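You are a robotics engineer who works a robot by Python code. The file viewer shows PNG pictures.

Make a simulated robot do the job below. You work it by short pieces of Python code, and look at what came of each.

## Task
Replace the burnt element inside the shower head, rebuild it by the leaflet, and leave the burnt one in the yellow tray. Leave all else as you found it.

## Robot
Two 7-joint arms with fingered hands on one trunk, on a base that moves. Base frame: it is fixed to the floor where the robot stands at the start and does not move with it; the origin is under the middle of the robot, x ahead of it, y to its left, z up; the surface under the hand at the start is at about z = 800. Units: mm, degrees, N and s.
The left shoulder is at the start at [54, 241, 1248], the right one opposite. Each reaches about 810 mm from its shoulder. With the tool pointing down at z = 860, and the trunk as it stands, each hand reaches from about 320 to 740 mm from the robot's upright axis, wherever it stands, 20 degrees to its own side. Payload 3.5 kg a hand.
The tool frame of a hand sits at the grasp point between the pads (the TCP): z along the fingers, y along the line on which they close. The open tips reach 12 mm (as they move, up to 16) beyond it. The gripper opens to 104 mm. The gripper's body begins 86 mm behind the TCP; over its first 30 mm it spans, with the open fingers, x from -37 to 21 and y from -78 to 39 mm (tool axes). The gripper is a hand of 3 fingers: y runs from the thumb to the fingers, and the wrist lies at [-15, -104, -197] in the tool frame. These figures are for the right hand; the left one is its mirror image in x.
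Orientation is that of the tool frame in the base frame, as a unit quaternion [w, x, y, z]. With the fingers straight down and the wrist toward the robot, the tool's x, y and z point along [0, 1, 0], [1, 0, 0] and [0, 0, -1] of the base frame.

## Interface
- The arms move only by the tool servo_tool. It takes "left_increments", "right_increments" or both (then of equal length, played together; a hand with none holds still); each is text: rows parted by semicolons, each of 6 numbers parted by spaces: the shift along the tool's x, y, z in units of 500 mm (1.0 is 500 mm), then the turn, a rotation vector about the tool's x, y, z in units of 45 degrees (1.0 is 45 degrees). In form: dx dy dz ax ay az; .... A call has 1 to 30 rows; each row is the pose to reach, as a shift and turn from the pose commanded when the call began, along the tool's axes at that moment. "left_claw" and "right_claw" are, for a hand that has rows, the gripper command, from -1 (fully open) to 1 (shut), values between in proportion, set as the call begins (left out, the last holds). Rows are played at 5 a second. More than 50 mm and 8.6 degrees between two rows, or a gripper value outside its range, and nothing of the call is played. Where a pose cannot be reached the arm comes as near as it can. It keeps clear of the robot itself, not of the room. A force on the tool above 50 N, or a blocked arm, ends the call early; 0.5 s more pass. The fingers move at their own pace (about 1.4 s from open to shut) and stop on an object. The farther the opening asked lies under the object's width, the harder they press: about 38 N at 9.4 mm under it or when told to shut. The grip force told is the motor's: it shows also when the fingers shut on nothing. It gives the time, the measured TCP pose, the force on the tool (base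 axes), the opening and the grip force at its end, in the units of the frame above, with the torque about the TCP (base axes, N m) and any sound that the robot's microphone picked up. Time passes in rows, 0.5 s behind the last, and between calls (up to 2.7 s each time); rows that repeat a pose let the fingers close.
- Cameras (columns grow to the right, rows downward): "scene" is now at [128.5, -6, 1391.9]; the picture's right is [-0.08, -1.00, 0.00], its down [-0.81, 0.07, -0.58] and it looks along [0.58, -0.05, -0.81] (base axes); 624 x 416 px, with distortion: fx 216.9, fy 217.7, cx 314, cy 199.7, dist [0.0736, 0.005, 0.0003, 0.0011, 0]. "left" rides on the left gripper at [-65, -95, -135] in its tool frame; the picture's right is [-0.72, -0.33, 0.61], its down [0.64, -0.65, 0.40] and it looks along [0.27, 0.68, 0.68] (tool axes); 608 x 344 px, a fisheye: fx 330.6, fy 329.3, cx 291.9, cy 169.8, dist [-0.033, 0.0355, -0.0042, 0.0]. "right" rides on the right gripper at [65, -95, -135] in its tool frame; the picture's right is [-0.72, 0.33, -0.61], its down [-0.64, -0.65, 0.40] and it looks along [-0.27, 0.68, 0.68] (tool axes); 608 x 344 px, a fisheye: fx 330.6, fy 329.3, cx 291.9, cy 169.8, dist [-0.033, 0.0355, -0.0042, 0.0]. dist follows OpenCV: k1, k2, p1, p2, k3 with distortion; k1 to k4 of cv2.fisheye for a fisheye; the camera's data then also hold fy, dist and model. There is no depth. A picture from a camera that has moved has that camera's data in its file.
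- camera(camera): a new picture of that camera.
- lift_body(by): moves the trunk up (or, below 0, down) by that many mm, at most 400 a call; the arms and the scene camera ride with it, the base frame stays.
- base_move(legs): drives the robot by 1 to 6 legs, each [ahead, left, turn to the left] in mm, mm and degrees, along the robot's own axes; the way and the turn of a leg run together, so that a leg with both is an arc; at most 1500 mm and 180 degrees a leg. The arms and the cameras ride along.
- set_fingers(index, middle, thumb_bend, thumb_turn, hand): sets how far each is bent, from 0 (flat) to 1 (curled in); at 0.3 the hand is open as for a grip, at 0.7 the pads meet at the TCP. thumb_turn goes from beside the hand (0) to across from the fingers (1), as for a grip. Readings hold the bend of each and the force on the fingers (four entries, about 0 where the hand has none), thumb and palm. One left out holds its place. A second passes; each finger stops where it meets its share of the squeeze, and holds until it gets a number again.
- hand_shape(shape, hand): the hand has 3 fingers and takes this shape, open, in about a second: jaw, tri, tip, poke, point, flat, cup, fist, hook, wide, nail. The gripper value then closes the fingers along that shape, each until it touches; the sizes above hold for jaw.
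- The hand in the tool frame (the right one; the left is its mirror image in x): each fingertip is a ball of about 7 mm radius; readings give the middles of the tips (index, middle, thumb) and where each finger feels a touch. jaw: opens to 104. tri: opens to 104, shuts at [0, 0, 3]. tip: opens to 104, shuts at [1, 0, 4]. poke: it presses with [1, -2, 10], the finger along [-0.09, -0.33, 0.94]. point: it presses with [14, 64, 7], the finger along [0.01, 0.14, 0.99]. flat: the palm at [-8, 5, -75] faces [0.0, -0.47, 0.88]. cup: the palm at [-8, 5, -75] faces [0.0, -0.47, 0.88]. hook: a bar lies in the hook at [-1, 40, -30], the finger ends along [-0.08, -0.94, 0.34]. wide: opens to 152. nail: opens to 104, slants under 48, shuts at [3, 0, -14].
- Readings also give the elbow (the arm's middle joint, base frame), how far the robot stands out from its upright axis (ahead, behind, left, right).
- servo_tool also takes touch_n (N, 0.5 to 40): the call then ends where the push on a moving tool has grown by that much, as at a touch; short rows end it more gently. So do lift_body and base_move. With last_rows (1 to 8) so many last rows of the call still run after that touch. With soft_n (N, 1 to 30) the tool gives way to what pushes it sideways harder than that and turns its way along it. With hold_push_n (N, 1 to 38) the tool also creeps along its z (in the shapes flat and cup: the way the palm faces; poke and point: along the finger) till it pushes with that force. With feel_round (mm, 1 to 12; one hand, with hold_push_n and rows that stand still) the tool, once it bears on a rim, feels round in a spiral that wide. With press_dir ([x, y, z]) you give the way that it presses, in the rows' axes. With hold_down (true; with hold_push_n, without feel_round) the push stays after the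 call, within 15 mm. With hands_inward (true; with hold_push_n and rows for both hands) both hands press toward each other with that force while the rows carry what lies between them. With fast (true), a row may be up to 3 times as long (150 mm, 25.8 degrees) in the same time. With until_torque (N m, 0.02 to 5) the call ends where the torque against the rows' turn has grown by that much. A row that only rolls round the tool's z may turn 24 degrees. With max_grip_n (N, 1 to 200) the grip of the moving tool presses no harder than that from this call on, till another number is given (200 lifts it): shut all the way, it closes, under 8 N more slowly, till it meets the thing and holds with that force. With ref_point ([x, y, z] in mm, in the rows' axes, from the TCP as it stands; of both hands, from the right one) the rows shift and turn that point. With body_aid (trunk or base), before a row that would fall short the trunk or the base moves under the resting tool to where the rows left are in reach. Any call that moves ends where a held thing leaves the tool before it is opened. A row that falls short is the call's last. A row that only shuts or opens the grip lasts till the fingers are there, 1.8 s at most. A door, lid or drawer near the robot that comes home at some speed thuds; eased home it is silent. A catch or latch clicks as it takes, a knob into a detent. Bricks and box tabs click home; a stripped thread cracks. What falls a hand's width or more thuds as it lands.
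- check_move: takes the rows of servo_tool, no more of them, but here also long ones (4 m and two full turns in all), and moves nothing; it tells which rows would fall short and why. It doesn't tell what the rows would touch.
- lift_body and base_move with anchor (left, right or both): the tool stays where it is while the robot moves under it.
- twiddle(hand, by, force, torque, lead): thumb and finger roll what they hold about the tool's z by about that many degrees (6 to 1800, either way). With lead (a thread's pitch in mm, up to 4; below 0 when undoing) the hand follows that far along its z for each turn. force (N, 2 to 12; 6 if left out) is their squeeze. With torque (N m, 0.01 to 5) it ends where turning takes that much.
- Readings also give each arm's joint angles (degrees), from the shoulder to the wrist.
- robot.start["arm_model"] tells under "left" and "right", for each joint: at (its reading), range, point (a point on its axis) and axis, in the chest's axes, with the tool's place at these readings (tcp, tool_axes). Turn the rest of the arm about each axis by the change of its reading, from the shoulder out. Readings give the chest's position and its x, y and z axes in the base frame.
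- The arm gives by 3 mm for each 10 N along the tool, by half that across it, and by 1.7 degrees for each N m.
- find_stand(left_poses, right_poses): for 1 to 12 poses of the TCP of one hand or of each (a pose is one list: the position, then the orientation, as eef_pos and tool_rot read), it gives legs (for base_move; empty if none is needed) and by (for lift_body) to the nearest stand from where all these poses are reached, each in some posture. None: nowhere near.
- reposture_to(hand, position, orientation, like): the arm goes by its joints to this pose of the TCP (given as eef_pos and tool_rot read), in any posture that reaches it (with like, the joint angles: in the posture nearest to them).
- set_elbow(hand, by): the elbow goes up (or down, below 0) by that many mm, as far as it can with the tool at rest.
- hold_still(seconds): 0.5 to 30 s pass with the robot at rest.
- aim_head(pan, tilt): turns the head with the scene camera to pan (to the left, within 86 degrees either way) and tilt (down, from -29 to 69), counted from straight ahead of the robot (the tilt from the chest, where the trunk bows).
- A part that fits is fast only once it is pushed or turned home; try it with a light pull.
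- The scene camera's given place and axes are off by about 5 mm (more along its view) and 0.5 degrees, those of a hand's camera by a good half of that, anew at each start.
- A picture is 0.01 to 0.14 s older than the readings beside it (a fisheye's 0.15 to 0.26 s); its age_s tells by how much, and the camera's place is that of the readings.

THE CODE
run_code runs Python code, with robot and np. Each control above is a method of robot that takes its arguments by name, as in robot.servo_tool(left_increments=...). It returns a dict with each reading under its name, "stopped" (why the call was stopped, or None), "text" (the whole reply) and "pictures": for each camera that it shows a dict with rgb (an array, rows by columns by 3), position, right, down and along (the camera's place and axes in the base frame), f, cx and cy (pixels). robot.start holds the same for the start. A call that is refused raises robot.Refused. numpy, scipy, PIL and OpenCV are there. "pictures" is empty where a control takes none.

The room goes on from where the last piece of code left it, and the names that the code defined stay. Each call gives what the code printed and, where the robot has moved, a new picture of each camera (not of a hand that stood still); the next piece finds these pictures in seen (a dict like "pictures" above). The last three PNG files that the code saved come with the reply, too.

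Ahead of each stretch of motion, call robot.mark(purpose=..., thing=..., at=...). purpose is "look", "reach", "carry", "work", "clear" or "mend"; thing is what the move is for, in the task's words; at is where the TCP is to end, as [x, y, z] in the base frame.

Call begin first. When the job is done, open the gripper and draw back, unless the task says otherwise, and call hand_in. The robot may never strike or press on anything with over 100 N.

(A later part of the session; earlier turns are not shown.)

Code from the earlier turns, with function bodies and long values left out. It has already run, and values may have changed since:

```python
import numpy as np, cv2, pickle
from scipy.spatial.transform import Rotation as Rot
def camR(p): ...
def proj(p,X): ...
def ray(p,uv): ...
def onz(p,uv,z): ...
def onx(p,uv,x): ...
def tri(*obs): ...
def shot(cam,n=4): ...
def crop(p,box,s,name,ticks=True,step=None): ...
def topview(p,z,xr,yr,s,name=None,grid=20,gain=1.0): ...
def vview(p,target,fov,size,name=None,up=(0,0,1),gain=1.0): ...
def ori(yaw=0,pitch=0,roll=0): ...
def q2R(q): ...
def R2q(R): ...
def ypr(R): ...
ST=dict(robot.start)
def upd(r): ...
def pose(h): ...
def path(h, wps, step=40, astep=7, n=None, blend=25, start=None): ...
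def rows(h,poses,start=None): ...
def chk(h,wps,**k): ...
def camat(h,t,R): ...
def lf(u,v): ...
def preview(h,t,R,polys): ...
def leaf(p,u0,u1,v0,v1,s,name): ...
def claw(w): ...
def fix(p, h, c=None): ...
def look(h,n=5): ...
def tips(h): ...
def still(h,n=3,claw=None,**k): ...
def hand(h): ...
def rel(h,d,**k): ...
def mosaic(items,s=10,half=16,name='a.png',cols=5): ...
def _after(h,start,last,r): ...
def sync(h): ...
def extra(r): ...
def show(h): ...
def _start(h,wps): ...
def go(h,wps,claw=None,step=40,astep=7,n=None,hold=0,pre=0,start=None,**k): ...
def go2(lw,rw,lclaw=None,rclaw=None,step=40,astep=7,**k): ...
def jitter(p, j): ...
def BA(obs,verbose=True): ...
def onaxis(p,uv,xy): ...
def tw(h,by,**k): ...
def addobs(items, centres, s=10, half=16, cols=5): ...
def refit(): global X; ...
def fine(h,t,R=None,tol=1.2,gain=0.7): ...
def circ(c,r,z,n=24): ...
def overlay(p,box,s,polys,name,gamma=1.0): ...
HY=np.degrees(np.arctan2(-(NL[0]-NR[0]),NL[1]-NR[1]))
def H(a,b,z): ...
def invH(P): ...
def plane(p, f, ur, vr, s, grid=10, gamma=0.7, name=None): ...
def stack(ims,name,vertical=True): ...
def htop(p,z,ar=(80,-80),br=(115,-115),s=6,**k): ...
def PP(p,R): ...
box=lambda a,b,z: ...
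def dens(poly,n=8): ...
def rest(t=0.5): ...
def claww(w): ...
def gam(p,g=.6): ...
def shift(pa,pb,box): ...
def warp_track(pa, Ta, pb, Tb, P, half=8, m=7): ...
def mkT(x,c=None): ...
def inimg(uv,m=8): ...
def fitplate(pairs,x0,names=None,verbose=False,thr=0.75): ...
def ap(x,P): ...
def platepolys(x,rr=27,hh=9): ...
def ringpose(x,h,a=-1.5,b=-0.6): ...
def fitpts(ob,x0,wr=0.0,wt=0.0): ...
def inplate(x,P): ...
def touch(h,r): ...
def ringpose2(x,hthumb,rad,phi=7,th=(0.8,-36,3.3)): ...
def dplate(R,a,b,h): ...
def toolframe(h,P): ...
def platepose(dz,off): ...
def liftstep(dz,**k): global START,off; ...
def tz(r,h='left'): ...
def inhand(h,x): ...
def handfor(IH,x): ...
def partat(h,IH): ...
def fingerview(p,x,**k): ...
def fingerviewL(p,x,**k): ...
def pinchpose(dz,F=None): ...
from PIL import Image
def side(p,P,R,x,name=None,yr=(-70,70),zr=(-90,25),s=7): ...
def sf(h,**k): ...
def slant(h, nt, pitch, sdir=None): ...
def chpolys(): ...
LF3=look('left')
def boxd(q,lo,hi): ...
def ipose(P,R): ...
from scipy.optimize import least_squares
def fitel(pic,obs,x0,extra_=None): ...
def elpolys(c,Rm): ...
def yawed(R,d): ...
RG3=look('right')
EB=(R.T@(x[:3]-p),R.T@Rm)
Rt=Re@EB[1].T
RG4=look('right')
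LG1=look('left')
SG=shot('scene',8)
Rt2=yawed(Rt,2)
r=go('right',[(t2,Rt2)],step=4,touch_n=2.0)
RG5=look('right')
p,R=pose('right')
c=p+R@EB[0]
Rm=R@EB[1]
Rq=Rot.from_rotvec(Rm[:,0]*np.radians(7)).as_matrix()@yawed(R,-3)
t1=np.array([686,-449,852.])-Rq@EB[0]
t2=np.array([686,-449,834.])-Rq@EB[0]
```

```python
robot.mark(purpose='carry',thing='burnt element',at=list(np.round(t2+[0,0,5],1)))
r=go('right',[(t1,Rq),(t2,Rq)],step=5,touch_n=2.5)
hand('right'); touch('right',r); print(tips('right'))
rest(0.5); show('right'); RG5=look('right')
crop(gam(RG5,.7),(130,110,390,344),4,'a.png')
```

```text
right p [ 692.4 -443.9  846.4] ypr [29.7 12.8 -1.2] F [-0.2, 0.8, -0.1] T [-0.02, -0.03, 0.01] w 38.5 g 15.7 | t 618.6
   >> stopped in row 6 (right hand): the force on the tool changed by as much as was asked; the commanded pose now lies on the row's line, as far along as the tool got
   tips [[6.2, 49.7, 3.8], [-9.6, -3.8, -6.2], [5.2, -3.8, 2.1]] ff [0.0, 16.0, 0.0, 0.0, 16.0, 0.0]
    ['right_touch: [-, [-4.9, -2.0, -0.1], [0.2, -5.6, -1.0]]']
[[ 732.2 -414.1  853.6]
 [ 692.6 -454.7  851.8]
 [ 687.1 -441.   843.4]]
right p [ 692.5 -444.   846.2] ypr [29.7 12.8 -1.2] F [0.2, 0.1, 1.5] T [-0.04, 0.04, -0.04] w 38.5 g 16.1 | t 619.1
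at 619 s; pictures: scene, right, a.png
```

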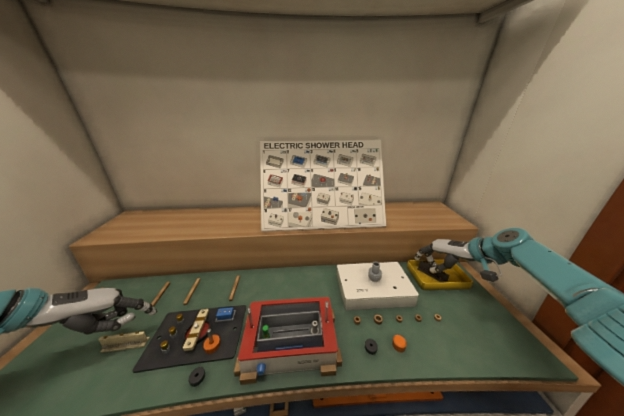

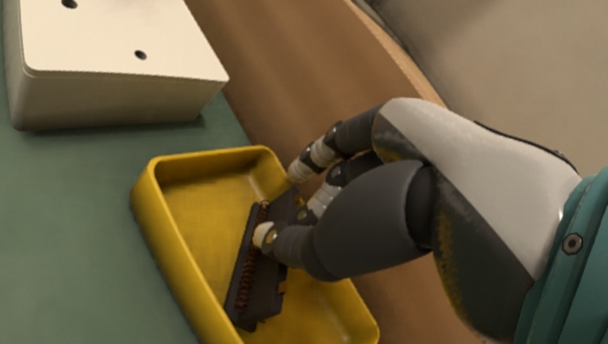

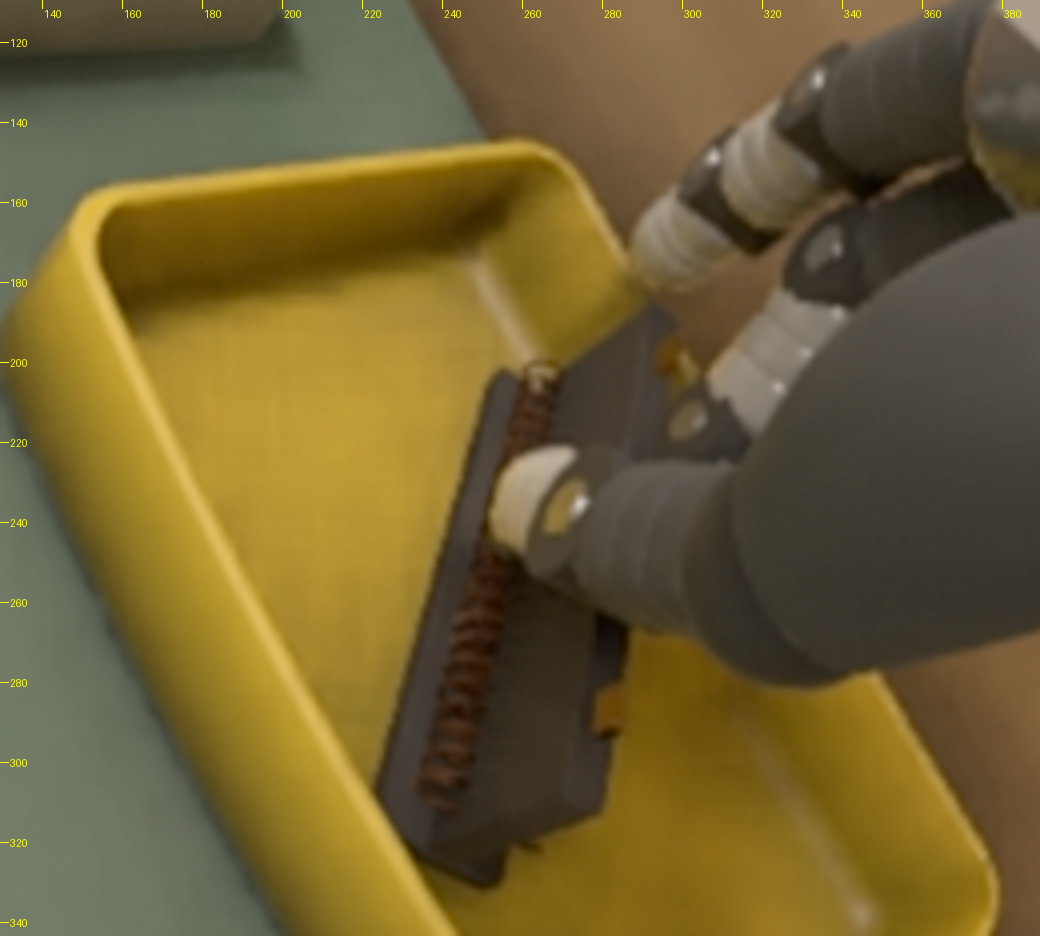

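```python
p,R=pose('right')
robot.mark(purpose='carry',thing='burnt element',at=list(np.round(p+[0,0,-4],1)))
r=go('right',[(p+[0.5,0,-4.5],Rq)],step=3,touch_n=4)
robot.mark(purpose='clear',thing='burnt element',at=list(np.round(p+[-10,5,60],1)))
sf('right',middle=.65,thumb_bend=.68,thumb_turn=.93)
RG6=look('right')
crop(gam(RG6,.7),(130,110,390,344),4,'a.png')
# new element, from the left camera
crop(gam(LG1,.7),(280,150,400,335),6,'b.png')
```

```text
right p [ 691.2 -443.3  846. ] ypr [29.7 12.8 -1.2] F [-0.4, 0.8, 1.1] T [-0.02, 0.0, 0.01] w 38.4 g 15.9 | t 620.3
   >> stopped in row 3 (right hand): the force on the tool changed by as much as was asked; the commanded pose now lies on the row's line, as far along as the tool got
right p [ 692.8 -443.8  844.3] ypr [29.7 12.8 -1.2] F [-0.2, 0.3, 0.3] T [-0.04, -0.03, -0.02] w 40.6 g 0.1 | t 621.7
   tips [[6.8, 49.8, 4.2], [-7.5, 12.2, 4.8], [7.0, -5.2, 3.2]] ff [0.0, 0.0, 0.1, 0.0, 0.1, 0.0]
    bend [0.37, 0.66, 0.76, 0.97]
    []
at 622 s; pictures: scene, a.png, b.png
```

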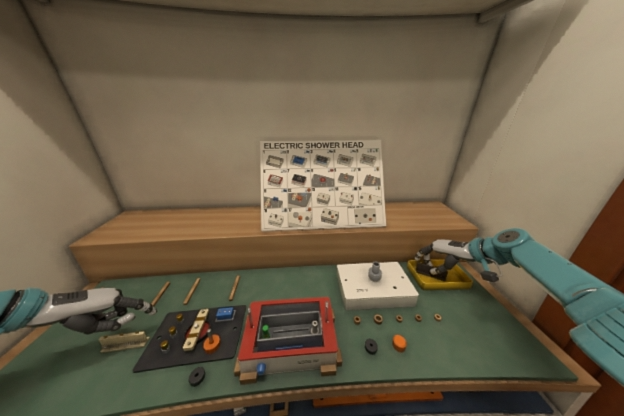

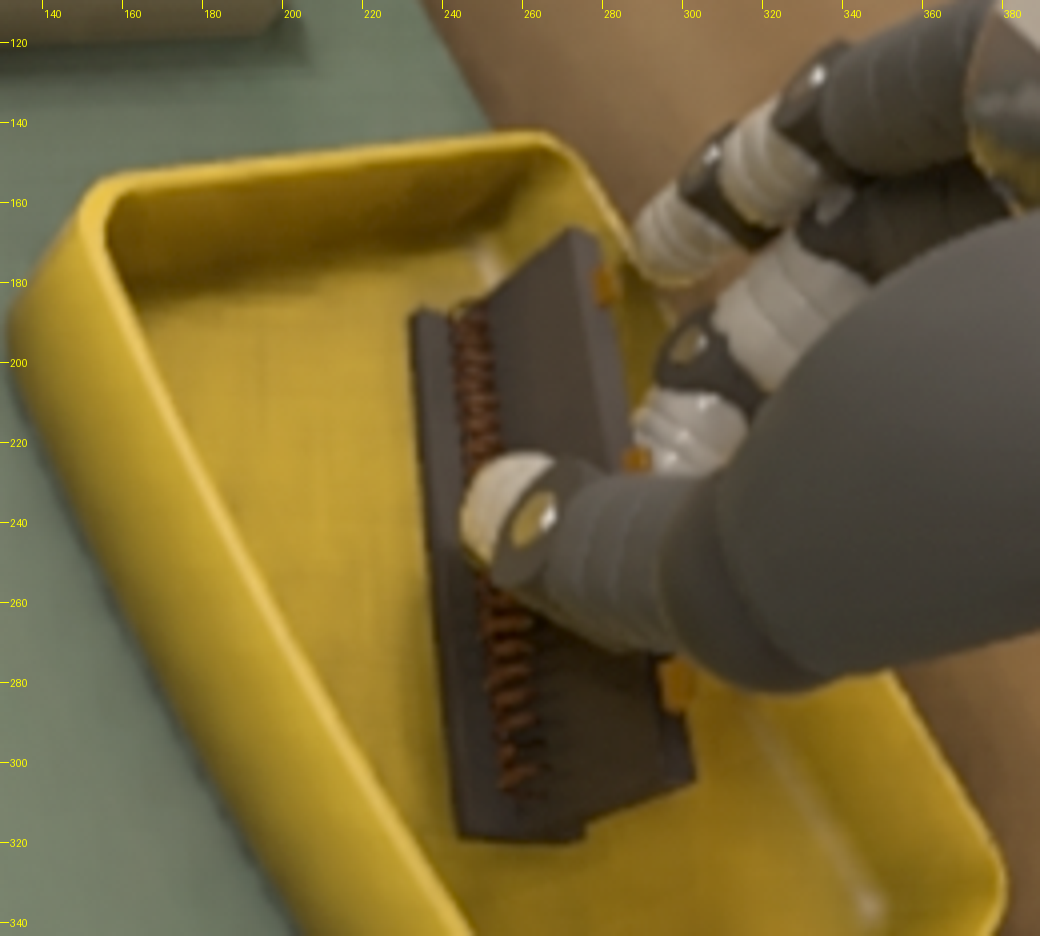

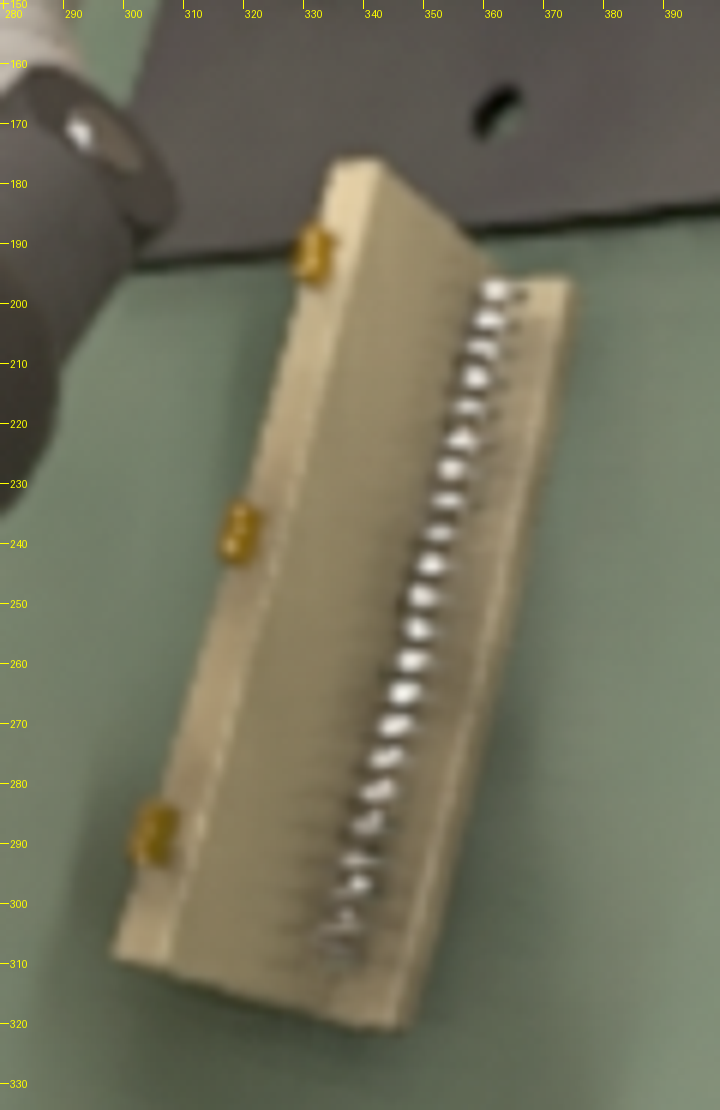

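```python
crop(gam(LF3,.7),(305,200,440,305),8,'a.png')
crop(gam(RG3,.5),(170,160,300,344),6,'b.png')
uv=proj(SG,H(0,0,835)); crop(gam(SG),(int(uv[0])-40,int(uv[1])-25,int(uv[0])+40,int(uv[1])+15),14,'c.png')
```

```text
at 622 s; pictures: a.png, b.png, c.png
```

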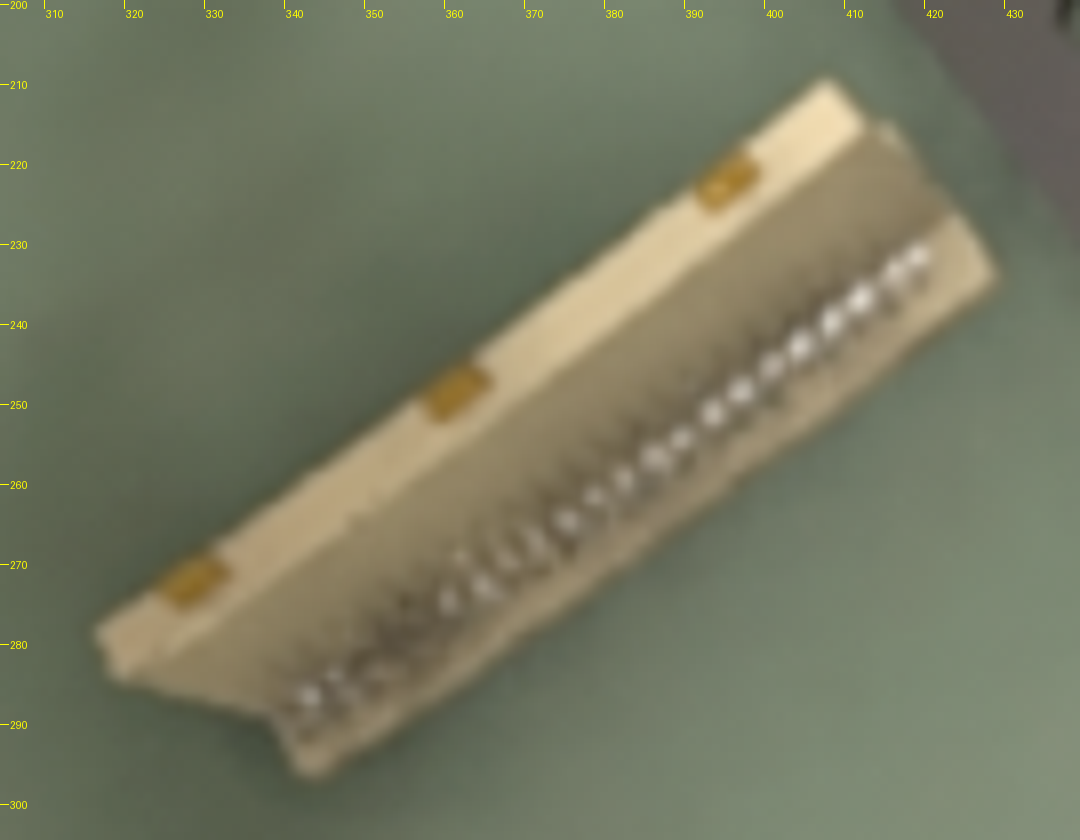

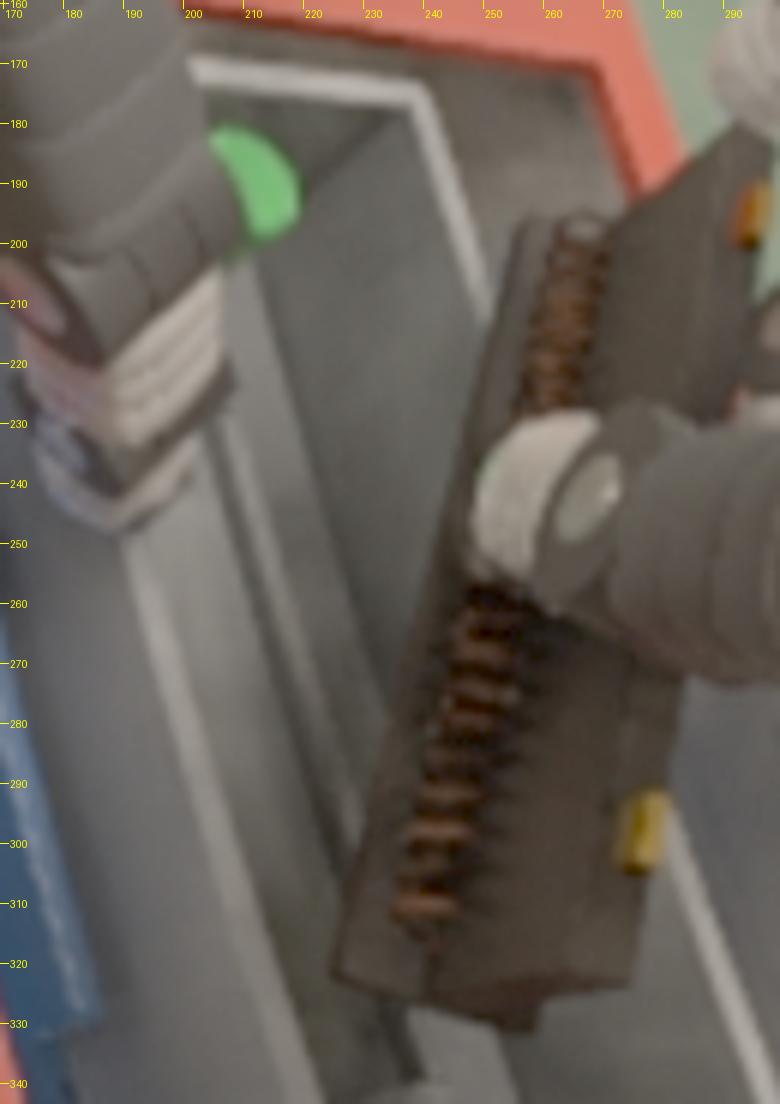

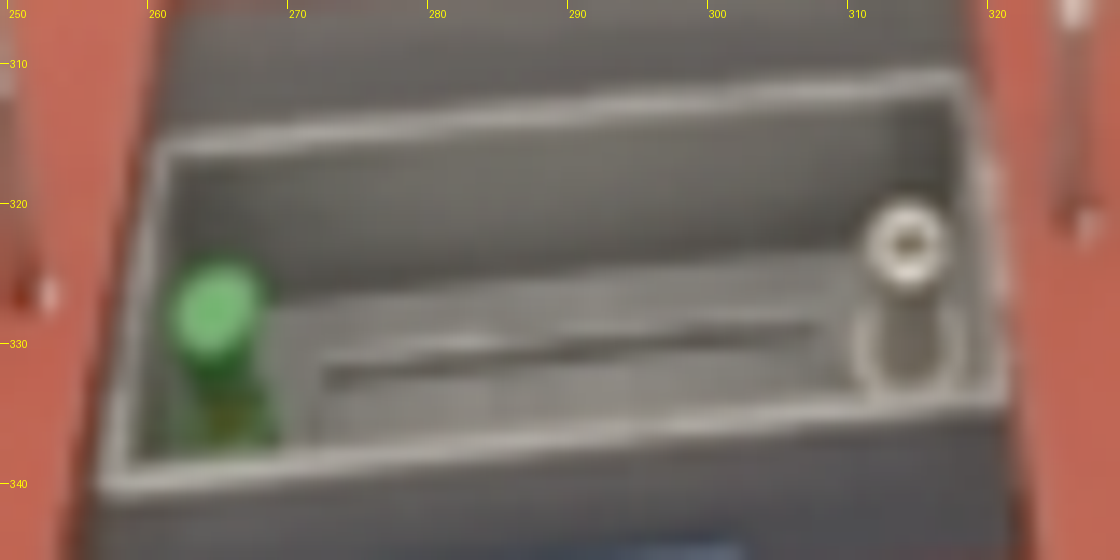

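```python
def elpts(d):
    L,T,Hh,W,Hf,h,tb=d
    return dict(fr=(T,-L,0),nr=(-T,-L,0),fl=(T,L,0),nl=(-T,L,0),ftr=(-W,-L,-Hf),fbl=(-W,L,-Hh),jl=(-T,L,-Hf),tr=(0,-tb,h),tm=(0,0,h),tl=(0,tb,h),fbr=(-W,-L,-Hh),ftl=(-W,L,-Hf))
O1=dict(fr=(408,209.2),nr=(412.8,215),fl=(316,278.5),nl=(319,284.5),ftr=(428.5,233),fbl=(344,296.8),jl=(338,289),tr=(395.3,221.7),tm=(361.5,248.5),tl=(328.7,272))
O2=dict(fr=(335,176),nr=(343,176.3),fl=(298.2,309.3),nl=(307,310.7),ftr=(374,196),fbl=(347.5,320.5),tr=(331.5,191.5),tm=(319.5,238),tl=(305,288.3))
def f(x):
    P=elpts(x[4:11]); Rm=Rot.from_euler('z',x[3],degrees=True).as_matrix(); out=[]
    for pic,O,off in ((LF3,O1,x[11:14]),(LG1,O2,-x[11:14])):
        for k,uv in O.items(): out.append(proj(pic,x[:3]+off+Rm@np.array(P[k]))-uv)
    return np.concatenate(out+[x[11:14]*0.7,[(x[2]-x[6]-811.5)*0.5,(x[6]-x[8]-3)*1.]])
s=least_squares(f,np.r_[580,381,837,-2,42,3,25,10,22,2,30,0,0,0]); np.set_printoptions(precision=2,suppress=True)
print(s.x,np.abs(s.fun).max()); ED=s.x[4:11]; NE=s.x[:3]-s.x[11:14]; NEy=s.x[3]
def elpolys(c,Rm):
    L,T,Hh,W,Hf,h,tb=ED
    A=[[(-T,-L,0),(T,-L,0),(T,L,0),(-T,L,0),(-T,-L,0)],[(-W,-L,-Hh),(W,-L,-Hh),(W,L,-Hh),(-W,L,-Hh),(-W,-L,-Hh)],[(-T,-L,0),(-T,-L,-Hf),(-W,-L,-Hf),(-W,-L,-Hh)],[(-T,L,0),(-T,L,-Hf),(-W,L,-Hf),(-W,L,-Hh)]]
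    return [np.array(a,float)@Rm.T+c for a in A]
overlay(LG1,(280,150,400,335),5,elpolys(NE,Rot.from_euler('z',NEy,degrees=True).as_matrix()),'a.png',.7)
print(NE,NEy)
```

```text
[577.53 380.05 843.58  -1.92  42.25   2.97  31.63   9.69  28.43   2.8   30.18  -0.84   0.91   0.34] 1.1097833553894816
[578.37 379.14 843.23] -1.918183034277754
at 622 s; pictures: a.png
```

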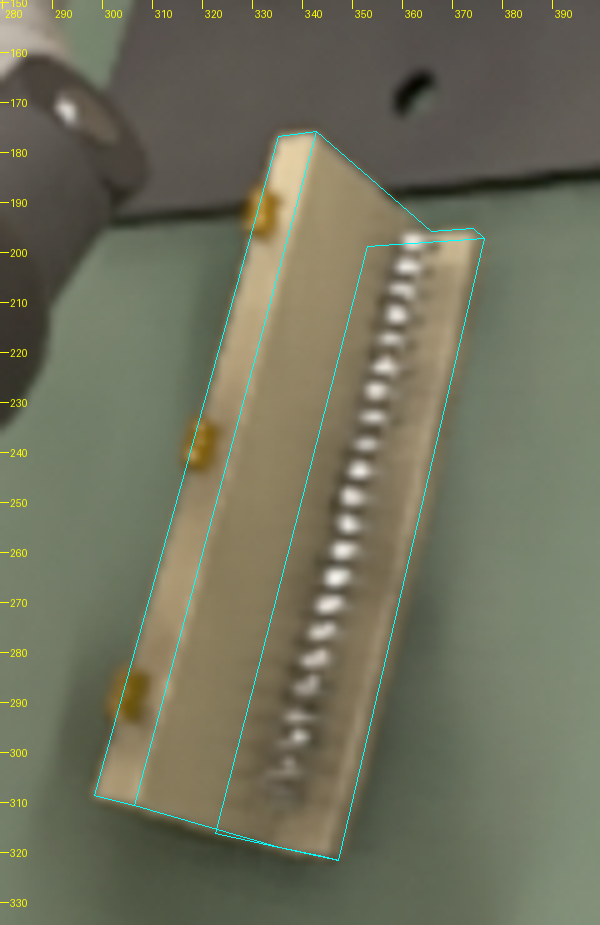

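```python
robot.mark(purpose='reach',thing='new element',at=[577,381,842])
sf('left',index=.53,middle=.69,thumb_bend=.70,thumb_turn=.95)
rest(0.5); show('left'); hand('left'); print(tips('left'))
LG2=look('left')
overlay(LG2,(220,110,420,344),4,elpolys(NE,Rot.from_euler('z',NEy,degrees=True).as_matrix())+[[q] for q in tips('left')],'a.png',.7)
T_=np.array(ST['left_fingertips'])
d=T_[0]-T_[1]; print('theta',np.degrees(np.arctan2(d[1],-d[0])))
```

```text
left p [574.8 383.3 864. ] ypr [-52.11   7.87  -0.03] F [0.8, -0.2, 0.5] T [0.01, 0.02, -0.02] w 19.6 g 0.0 | t 623.1
   tips [[-5.9, 29.2, 3.6], [9.0, -4.4, -33.3], [-6.7, -5.2, 0.7]] ff [0.0, 0.0, 0.0, 0.0, 0.0, 0.0]
    bend [0.53, 0.85, 0.75, 0.99]
    []
left p [574.8 383.3 864. ] ypr [-52.12   7.8    0.11] F [-0.1, 0.2, -0.5] T [-0.01, -0.03, 0.03] w 23.0 g 0.1 | t 623.6
   tips [[-5.9, 29.2, 3.6], [9.2, -3.7, -26.6], [-5.9, -8.8, 3.7]] ff [0.0, 0.0, 0.0, 0.1, 0.0, 0.0]
[[588.21 356.46 864.38]
 [577.55 394.66 889.87]
 [565.1  386.17 859.13]]
theta 65.34645939805448
at 624 s; pictures: scene, left, a.png
```

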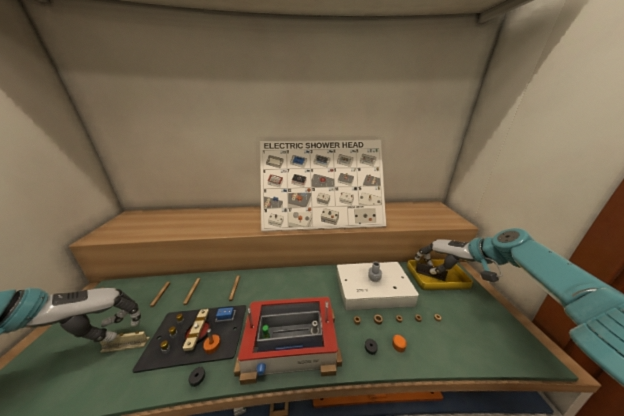

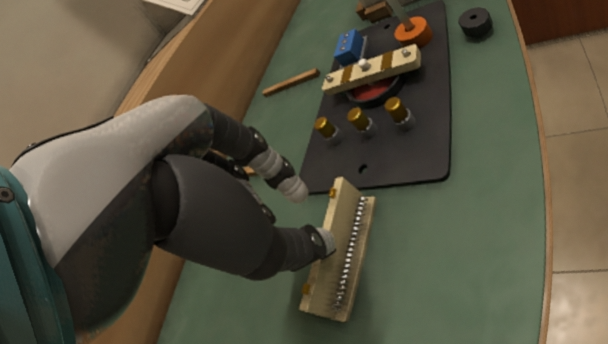

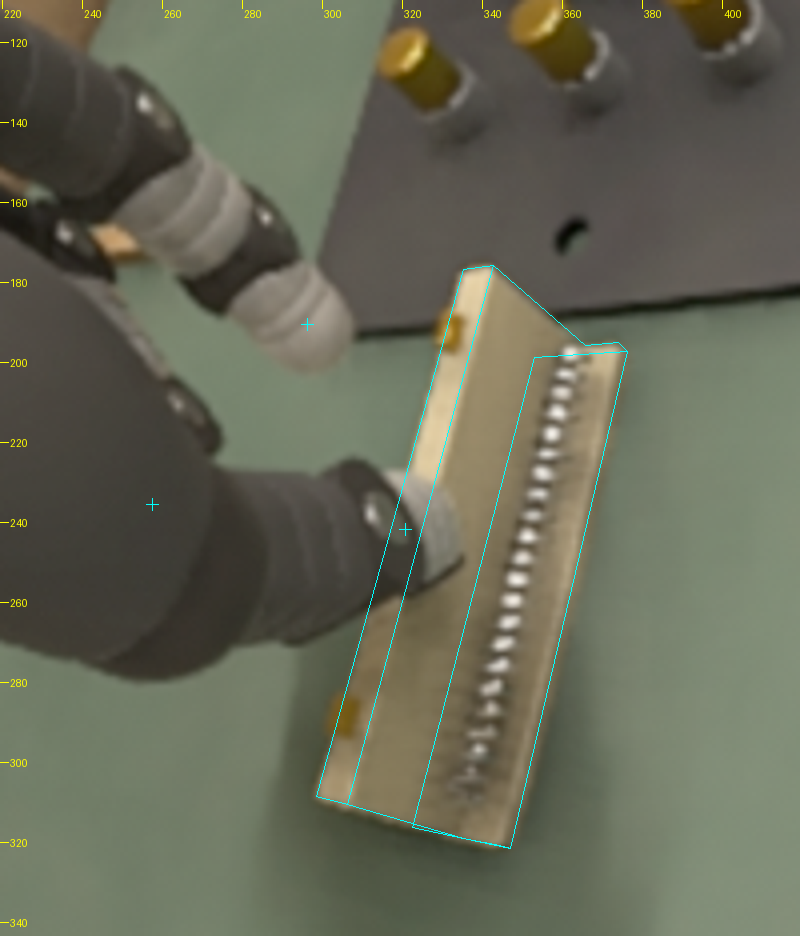

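```python
p,R=pose('right')
robot.mark(purpose='clear',thing='burnt element',at=[575,-165,965])
r=go('right',[(p+[-4,2,22],R),(p+[-25,20,70],R),(np.array([615,-280,965.]),ori(40,5,0)),(np.array([575,-165,965.]),ori(48,0,0))],step=36,hold=2)
hand('left'); print(ST['left_bend'])
RG7=look('right'); SG1=shot('scene',6)
Image.fromarray(gam(RG7)['rgb']).resize((1216,688),Image.BICUBIC).save('a.png')
crop(gam(SG1),(395,245,485,300),10,'b.png')
```

```text
right p [ 578.  -164.6  964.5] ypr [47.91 -0.07 -0.15] F [0.8, 0.3, -0.1] T [-0.03, -0.02, 0.04] w 40.0 g 0.0 | t 626.5
   tips [[-5.9, 29.2, 3.6], [11.3, 8.2, 3.4], [-5.9, -8.8, 3.7]] ff [0.1, 0.1, 0.0, 0.0, 0.0, 0.1]
[0.53, 0.69, 0.71, 0.99]
at 627 s; pictures: scene, right, a.png, b.png
```

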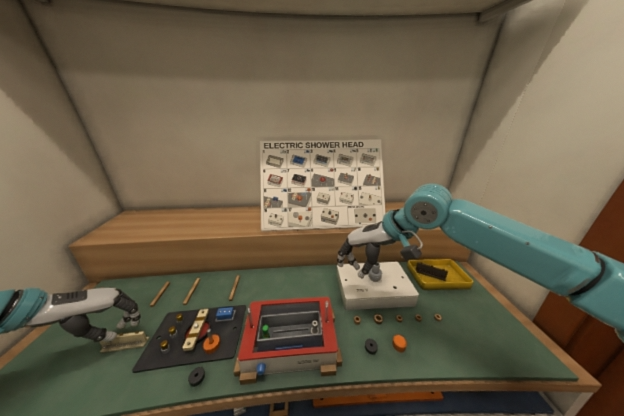

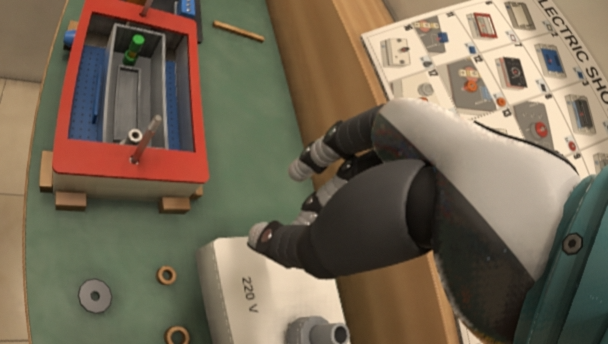

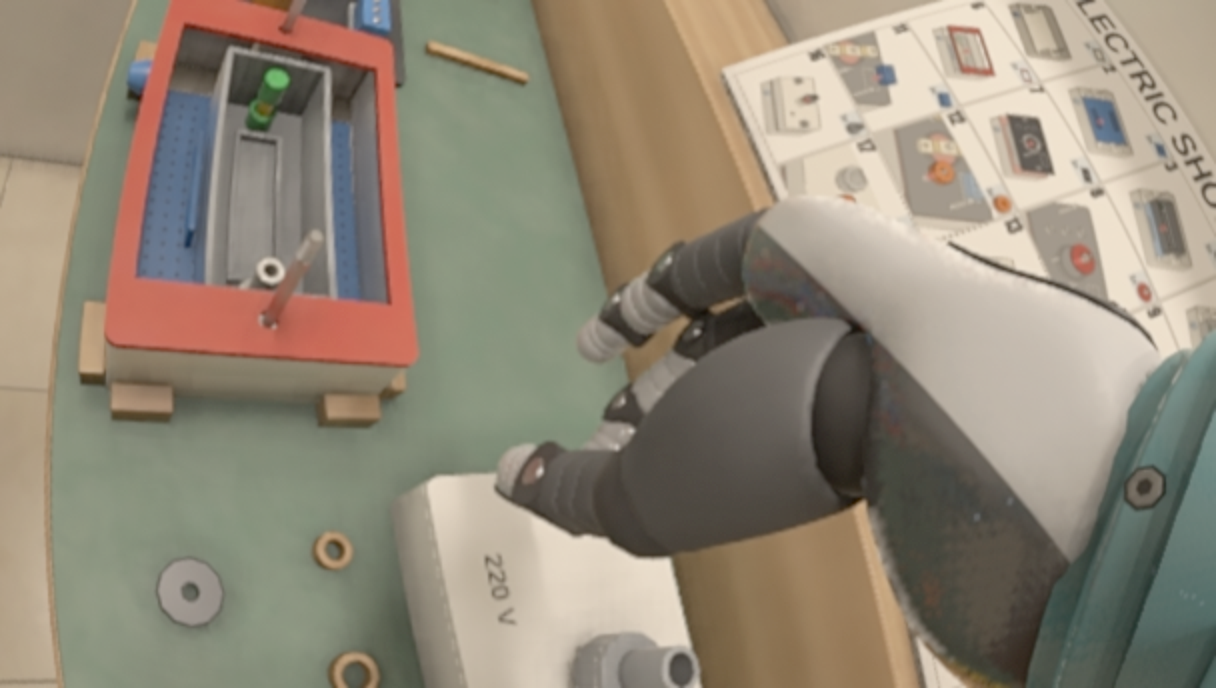

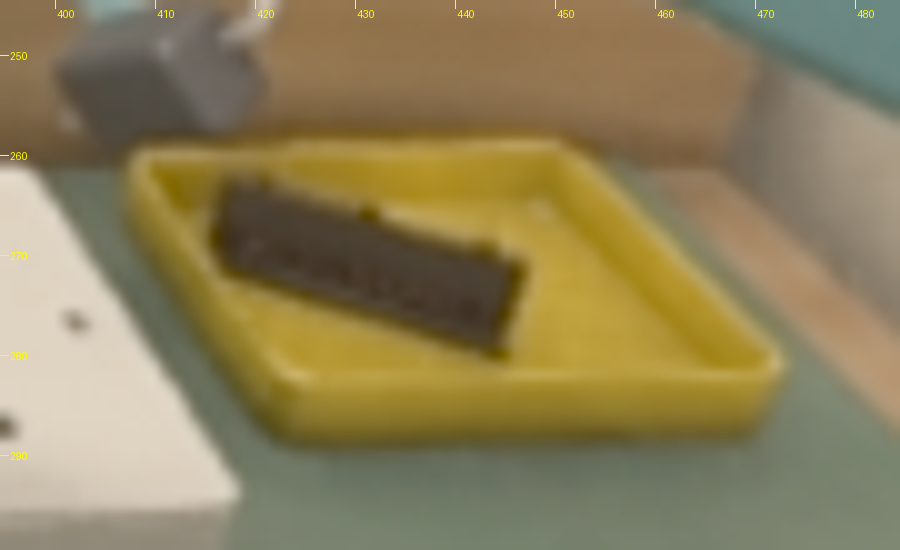

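```python
T_=np.array(ST['left_fingertips'])
sv=T_[0]-T_[1]; sv/=np.linalg.norm(sv)
nt=np.array([sv[1],-sv[0],0]); nt=nt/np.linalg.norm(nt); nt[2]=0.13
RL=slant('left',nt,0); RL=yawed(RL,NEy-HY); print(ypr(RL), RL@sv)
Re=Rot.from_euler('z',NEy,degrees=True).as_matrix()
tg=NE+Re@np.array([9.6,5,-4.5])-RL@T_[1]; print(tg)
print([Re.T@(tg+RL@q-NE) for q in T_])
robot.mark(purpose='reach',thing='new element',at=list(np.round(tg,1)))
r=go('left',[(tg+[1.5,0,12],RL),(tg+[0.7,0,0],RL)],step=6,touch_n=2,hold=2,max_grip_n=10)
hand('left'); touch('left',r); print([Re.T@(q-NE) for q in tips('left')])
rest(0.5); show('left'); LG3=look('left')
overlay(LG3,(220,110,420,344),4,elpolys(NE,Re)+[[q] for q in tips('left')],'a.png',.7)
```

```text
[-52.83   4.69   5.74] [-0.03 -1.   -0.01]
[573.86 383.48 840.31]
[array([  9.63, -22.14,  -4.7 ]), array([ 9.6,  5. , -4.5]), array([-14.24,   7.25,  -7.9 ])]
left p [576.5 385.8 841.8] ypr [-52.72   4.77   5.9 ] F [0.1, 0.7, -0.6] T [0.03, -0.02, 0.01] w 23.0 g 0.2 | t 628.3
   tips [[-5.9, 29.2, 3.6], [11.3, 8.2, 3.4], [-5.9, -8.8, 3.7]] ff [0.0, 0.0, 0.1, 0.1, 0.0, 0.0]
    []
[array([ 12.25, -19.7 ,  -3.17]), array([12.17,  7.44, -2.96]), array([-11.66,   9.65,  -6.44])]
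left p [576.6 385.7 841.9] ypr [-52.72   4.77   5.9 ] F [0.3, 0.0, 1.3] T [0.01, 0.0, 0.0] w 23.0 g 0.2 | t 628.8
at 629 s; pictures: scene, left, a.png
```

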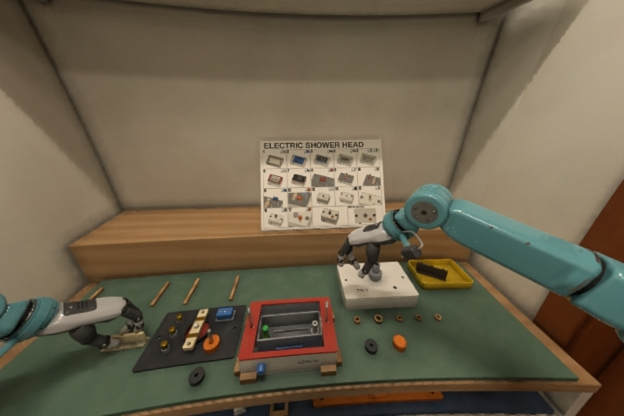

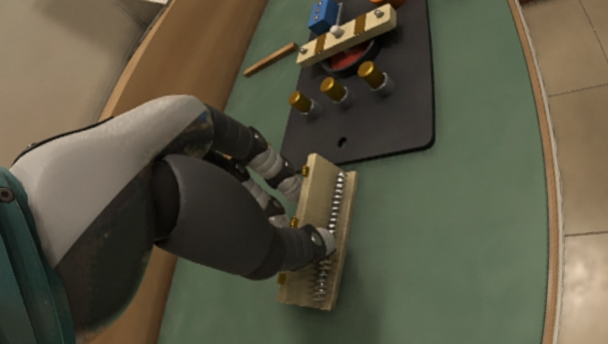

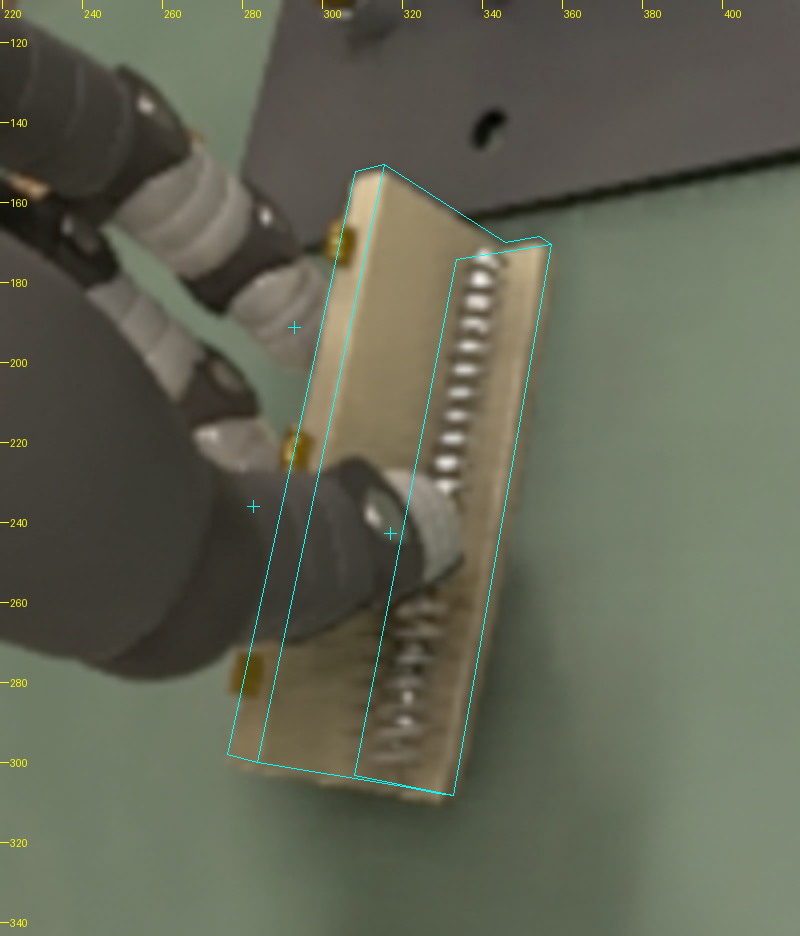

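```python
p,R=pose('left')
robot.mark(purpose='reach',thing='new element',at=list(np.round(p+[-2.7,-1.8,-1.5],1)))
r=go('left',[(p+[-2.5,-1.8,-1.5],RL)],step=3,hold=2)
print([Re.T@(q-NE) for q in tips('left')])
LG4=look('left')
overlay(LG4,(220,110,420,344),4,elpolys(NE,Re)+[[q] for q in tips('left')],'a.png',.7)
```

```text
left p [573.5 381.8 840. ] ypr [-52.69   4.41   5.53] F [0.1, 0.5, 0.5] T [0.0, -0.01, 0.0] w 22.7 g 0.1 | t 629.9
[array([  9.37, -23.8 ,  -5.12]), array([ 9.29,  3.35, -4.89]), array([-15.4 ,   4.34,  -7.04])]
at 630 s; pictures: scene, left, a.png
```

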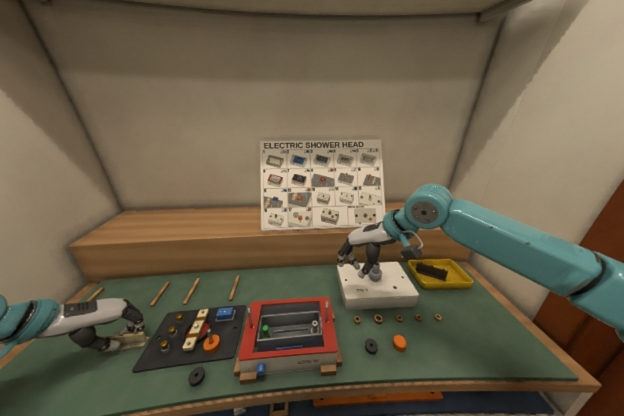

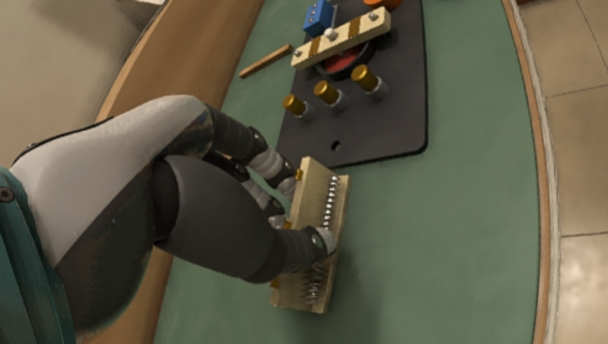

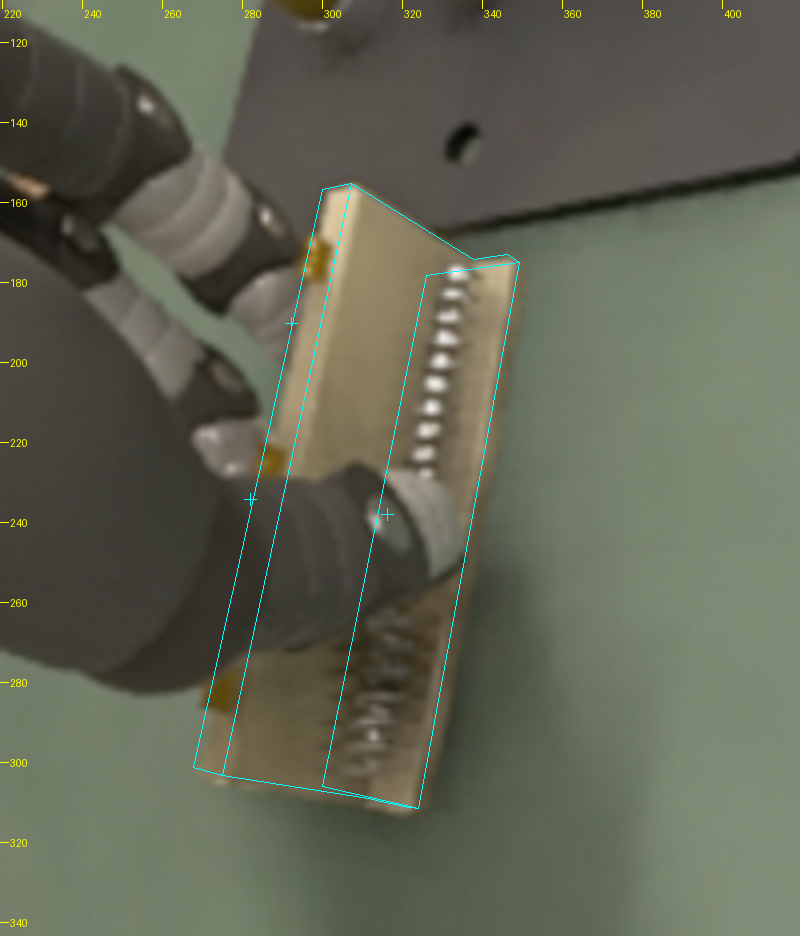

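```python
robot.mark(purpose='reach',thing='new element',at=list(np.round(pose('left')[0],1)))
sf('left',thumb_bend=.775,thumb_turn=.995)
print([Re.T@(q-NE) for q in tips('left')])
r=rest(0.8); show('left'); hand('left'); touch('left',r)
LG5=look('left')
overlay(LG5,(220,110,420,344),4,elpolys(NE,Re)+[[q] for q in tips('left')],'a.png',.7)
```

```text
left p [573.5 381.7 840.1] ypr [-52.69   4.41   5.53] F [0.6, -0.4, -0.3] T [0.01, 0.01, -0.03] w 11.4 g 8.1 | t 631.0
   tips [[-5.0, 31.5, 4.3], [12.2, 12.6, 5.2], [-2.6, 5.8, -2.4]] ff [2.1, 5.5, 0.1, 0.0, 7.9, 0.1]
    bend [0.52, 0.65, 0.76, 1.0]
    ['left_touch: [[-8.8, 28.3, -0.2], [9.1, 9.0, 3.8], [2.7, 7.1, 4.9]]']
[array([ 11.6 , -25.1 ,  -5.46]), array([12.98,  0.42, -6.15]), array([-3.59, -3.74, -0.55])]
left p [573.5 381.8 840.1] ypr [-52.69   4.41   5.53] F [1.3, -0.8, -0.4] T [0.04, 0.0, 0.0] w 10.5 g 7.9 | t 631.8
   tips [[-4.6, 30.8, 3.7], [11.8, 13.1, 5.2], [-2.6, 5.8, -2.4]] ff [2.4, 5.1, 0.0, 0.0, 7.7, 0.0]
    ['left_touch: [[-9.0, 26.6, 0.5], [9.1, 8.7, 3.9], [2.3, 7.4, 4.0]]']
at 632 s; pictures: scene, left, a.png
```

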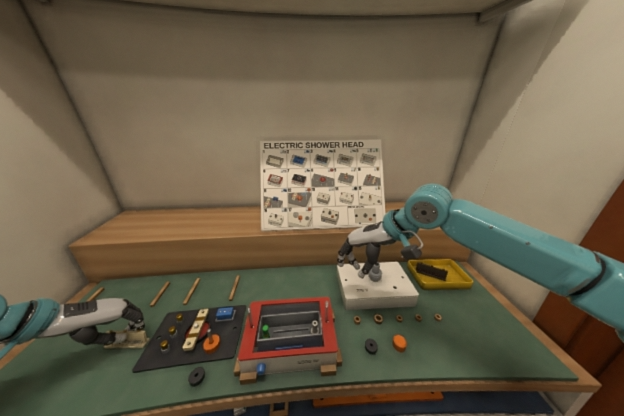

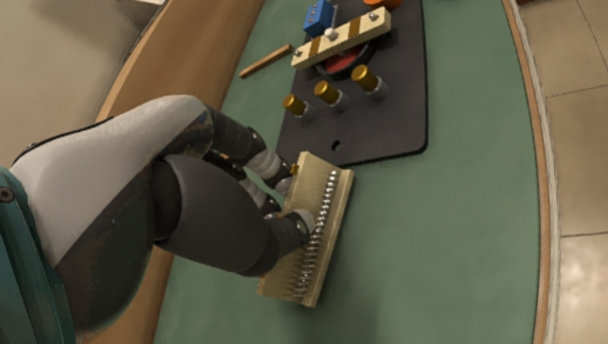

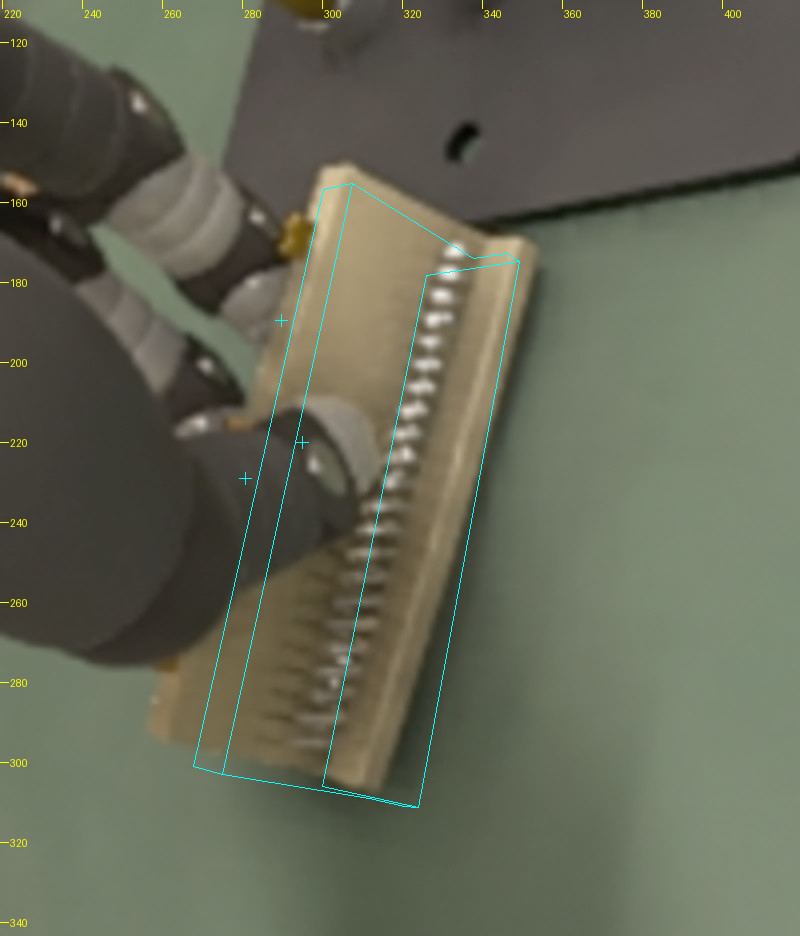

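```python
LG5=look('left',10)
crop(gam(LG5,.7),(245,140,365,320),6,'a.png')
EP=elpts(ED)
def fit2(pic,O,x0,extra_=None):
    x,res=fitel(pic,[(EP[k],uv) for k,uv in O.items()],x0,extra_)
    return x[:3],Rot.from_euler('ZYX',x[3:],degrees=True).as_matrix(),x,res
O=dict(fr=(300.5,151),nr=(307.5,150.3),fl=(256,290.5),nl=(261,294.5),ftr=(350,168),fbr=(354,171.5),fbl=(313,307.5),tr=(293,168.5))
c,Rm,x,res=fit2(LG5,O,np.r_[NE,-2,10,0]); print(x,res)
p,R=pose('left')
for q in [[-9.0, 26.6, 0.5], [9.1, 8.7, 3.9], [2.3, 7.4, 4.0]]+ST['left_fingertips']: print(Rm.T@(p+R@np.array(q)-c))
overlay(LG5,(245,140,365,320),6,elpolys(c,Rm),'b.png',.7)
```

```text
[583.2  376.23 844.77 -10.43   9.41  -0.57] [ 0.56  0.37 -0.77  0.03 -0.09  0.83 -0.38 -0.25  0.06  0.6  -0.21 -0.89  0.05 -0.47  0.76 -0.22]
[  3.77 -20.74  -3.62]
[ 3.5   4.78 -6.47]
[-1.75  0.63 -8.24]
[ 10.49 -20.22  -4.97]
[ 8.74  3.86 -6.31]
[-7.83 -2.11 -3.44]
at 632 s; pictures: a.png, b.png
```

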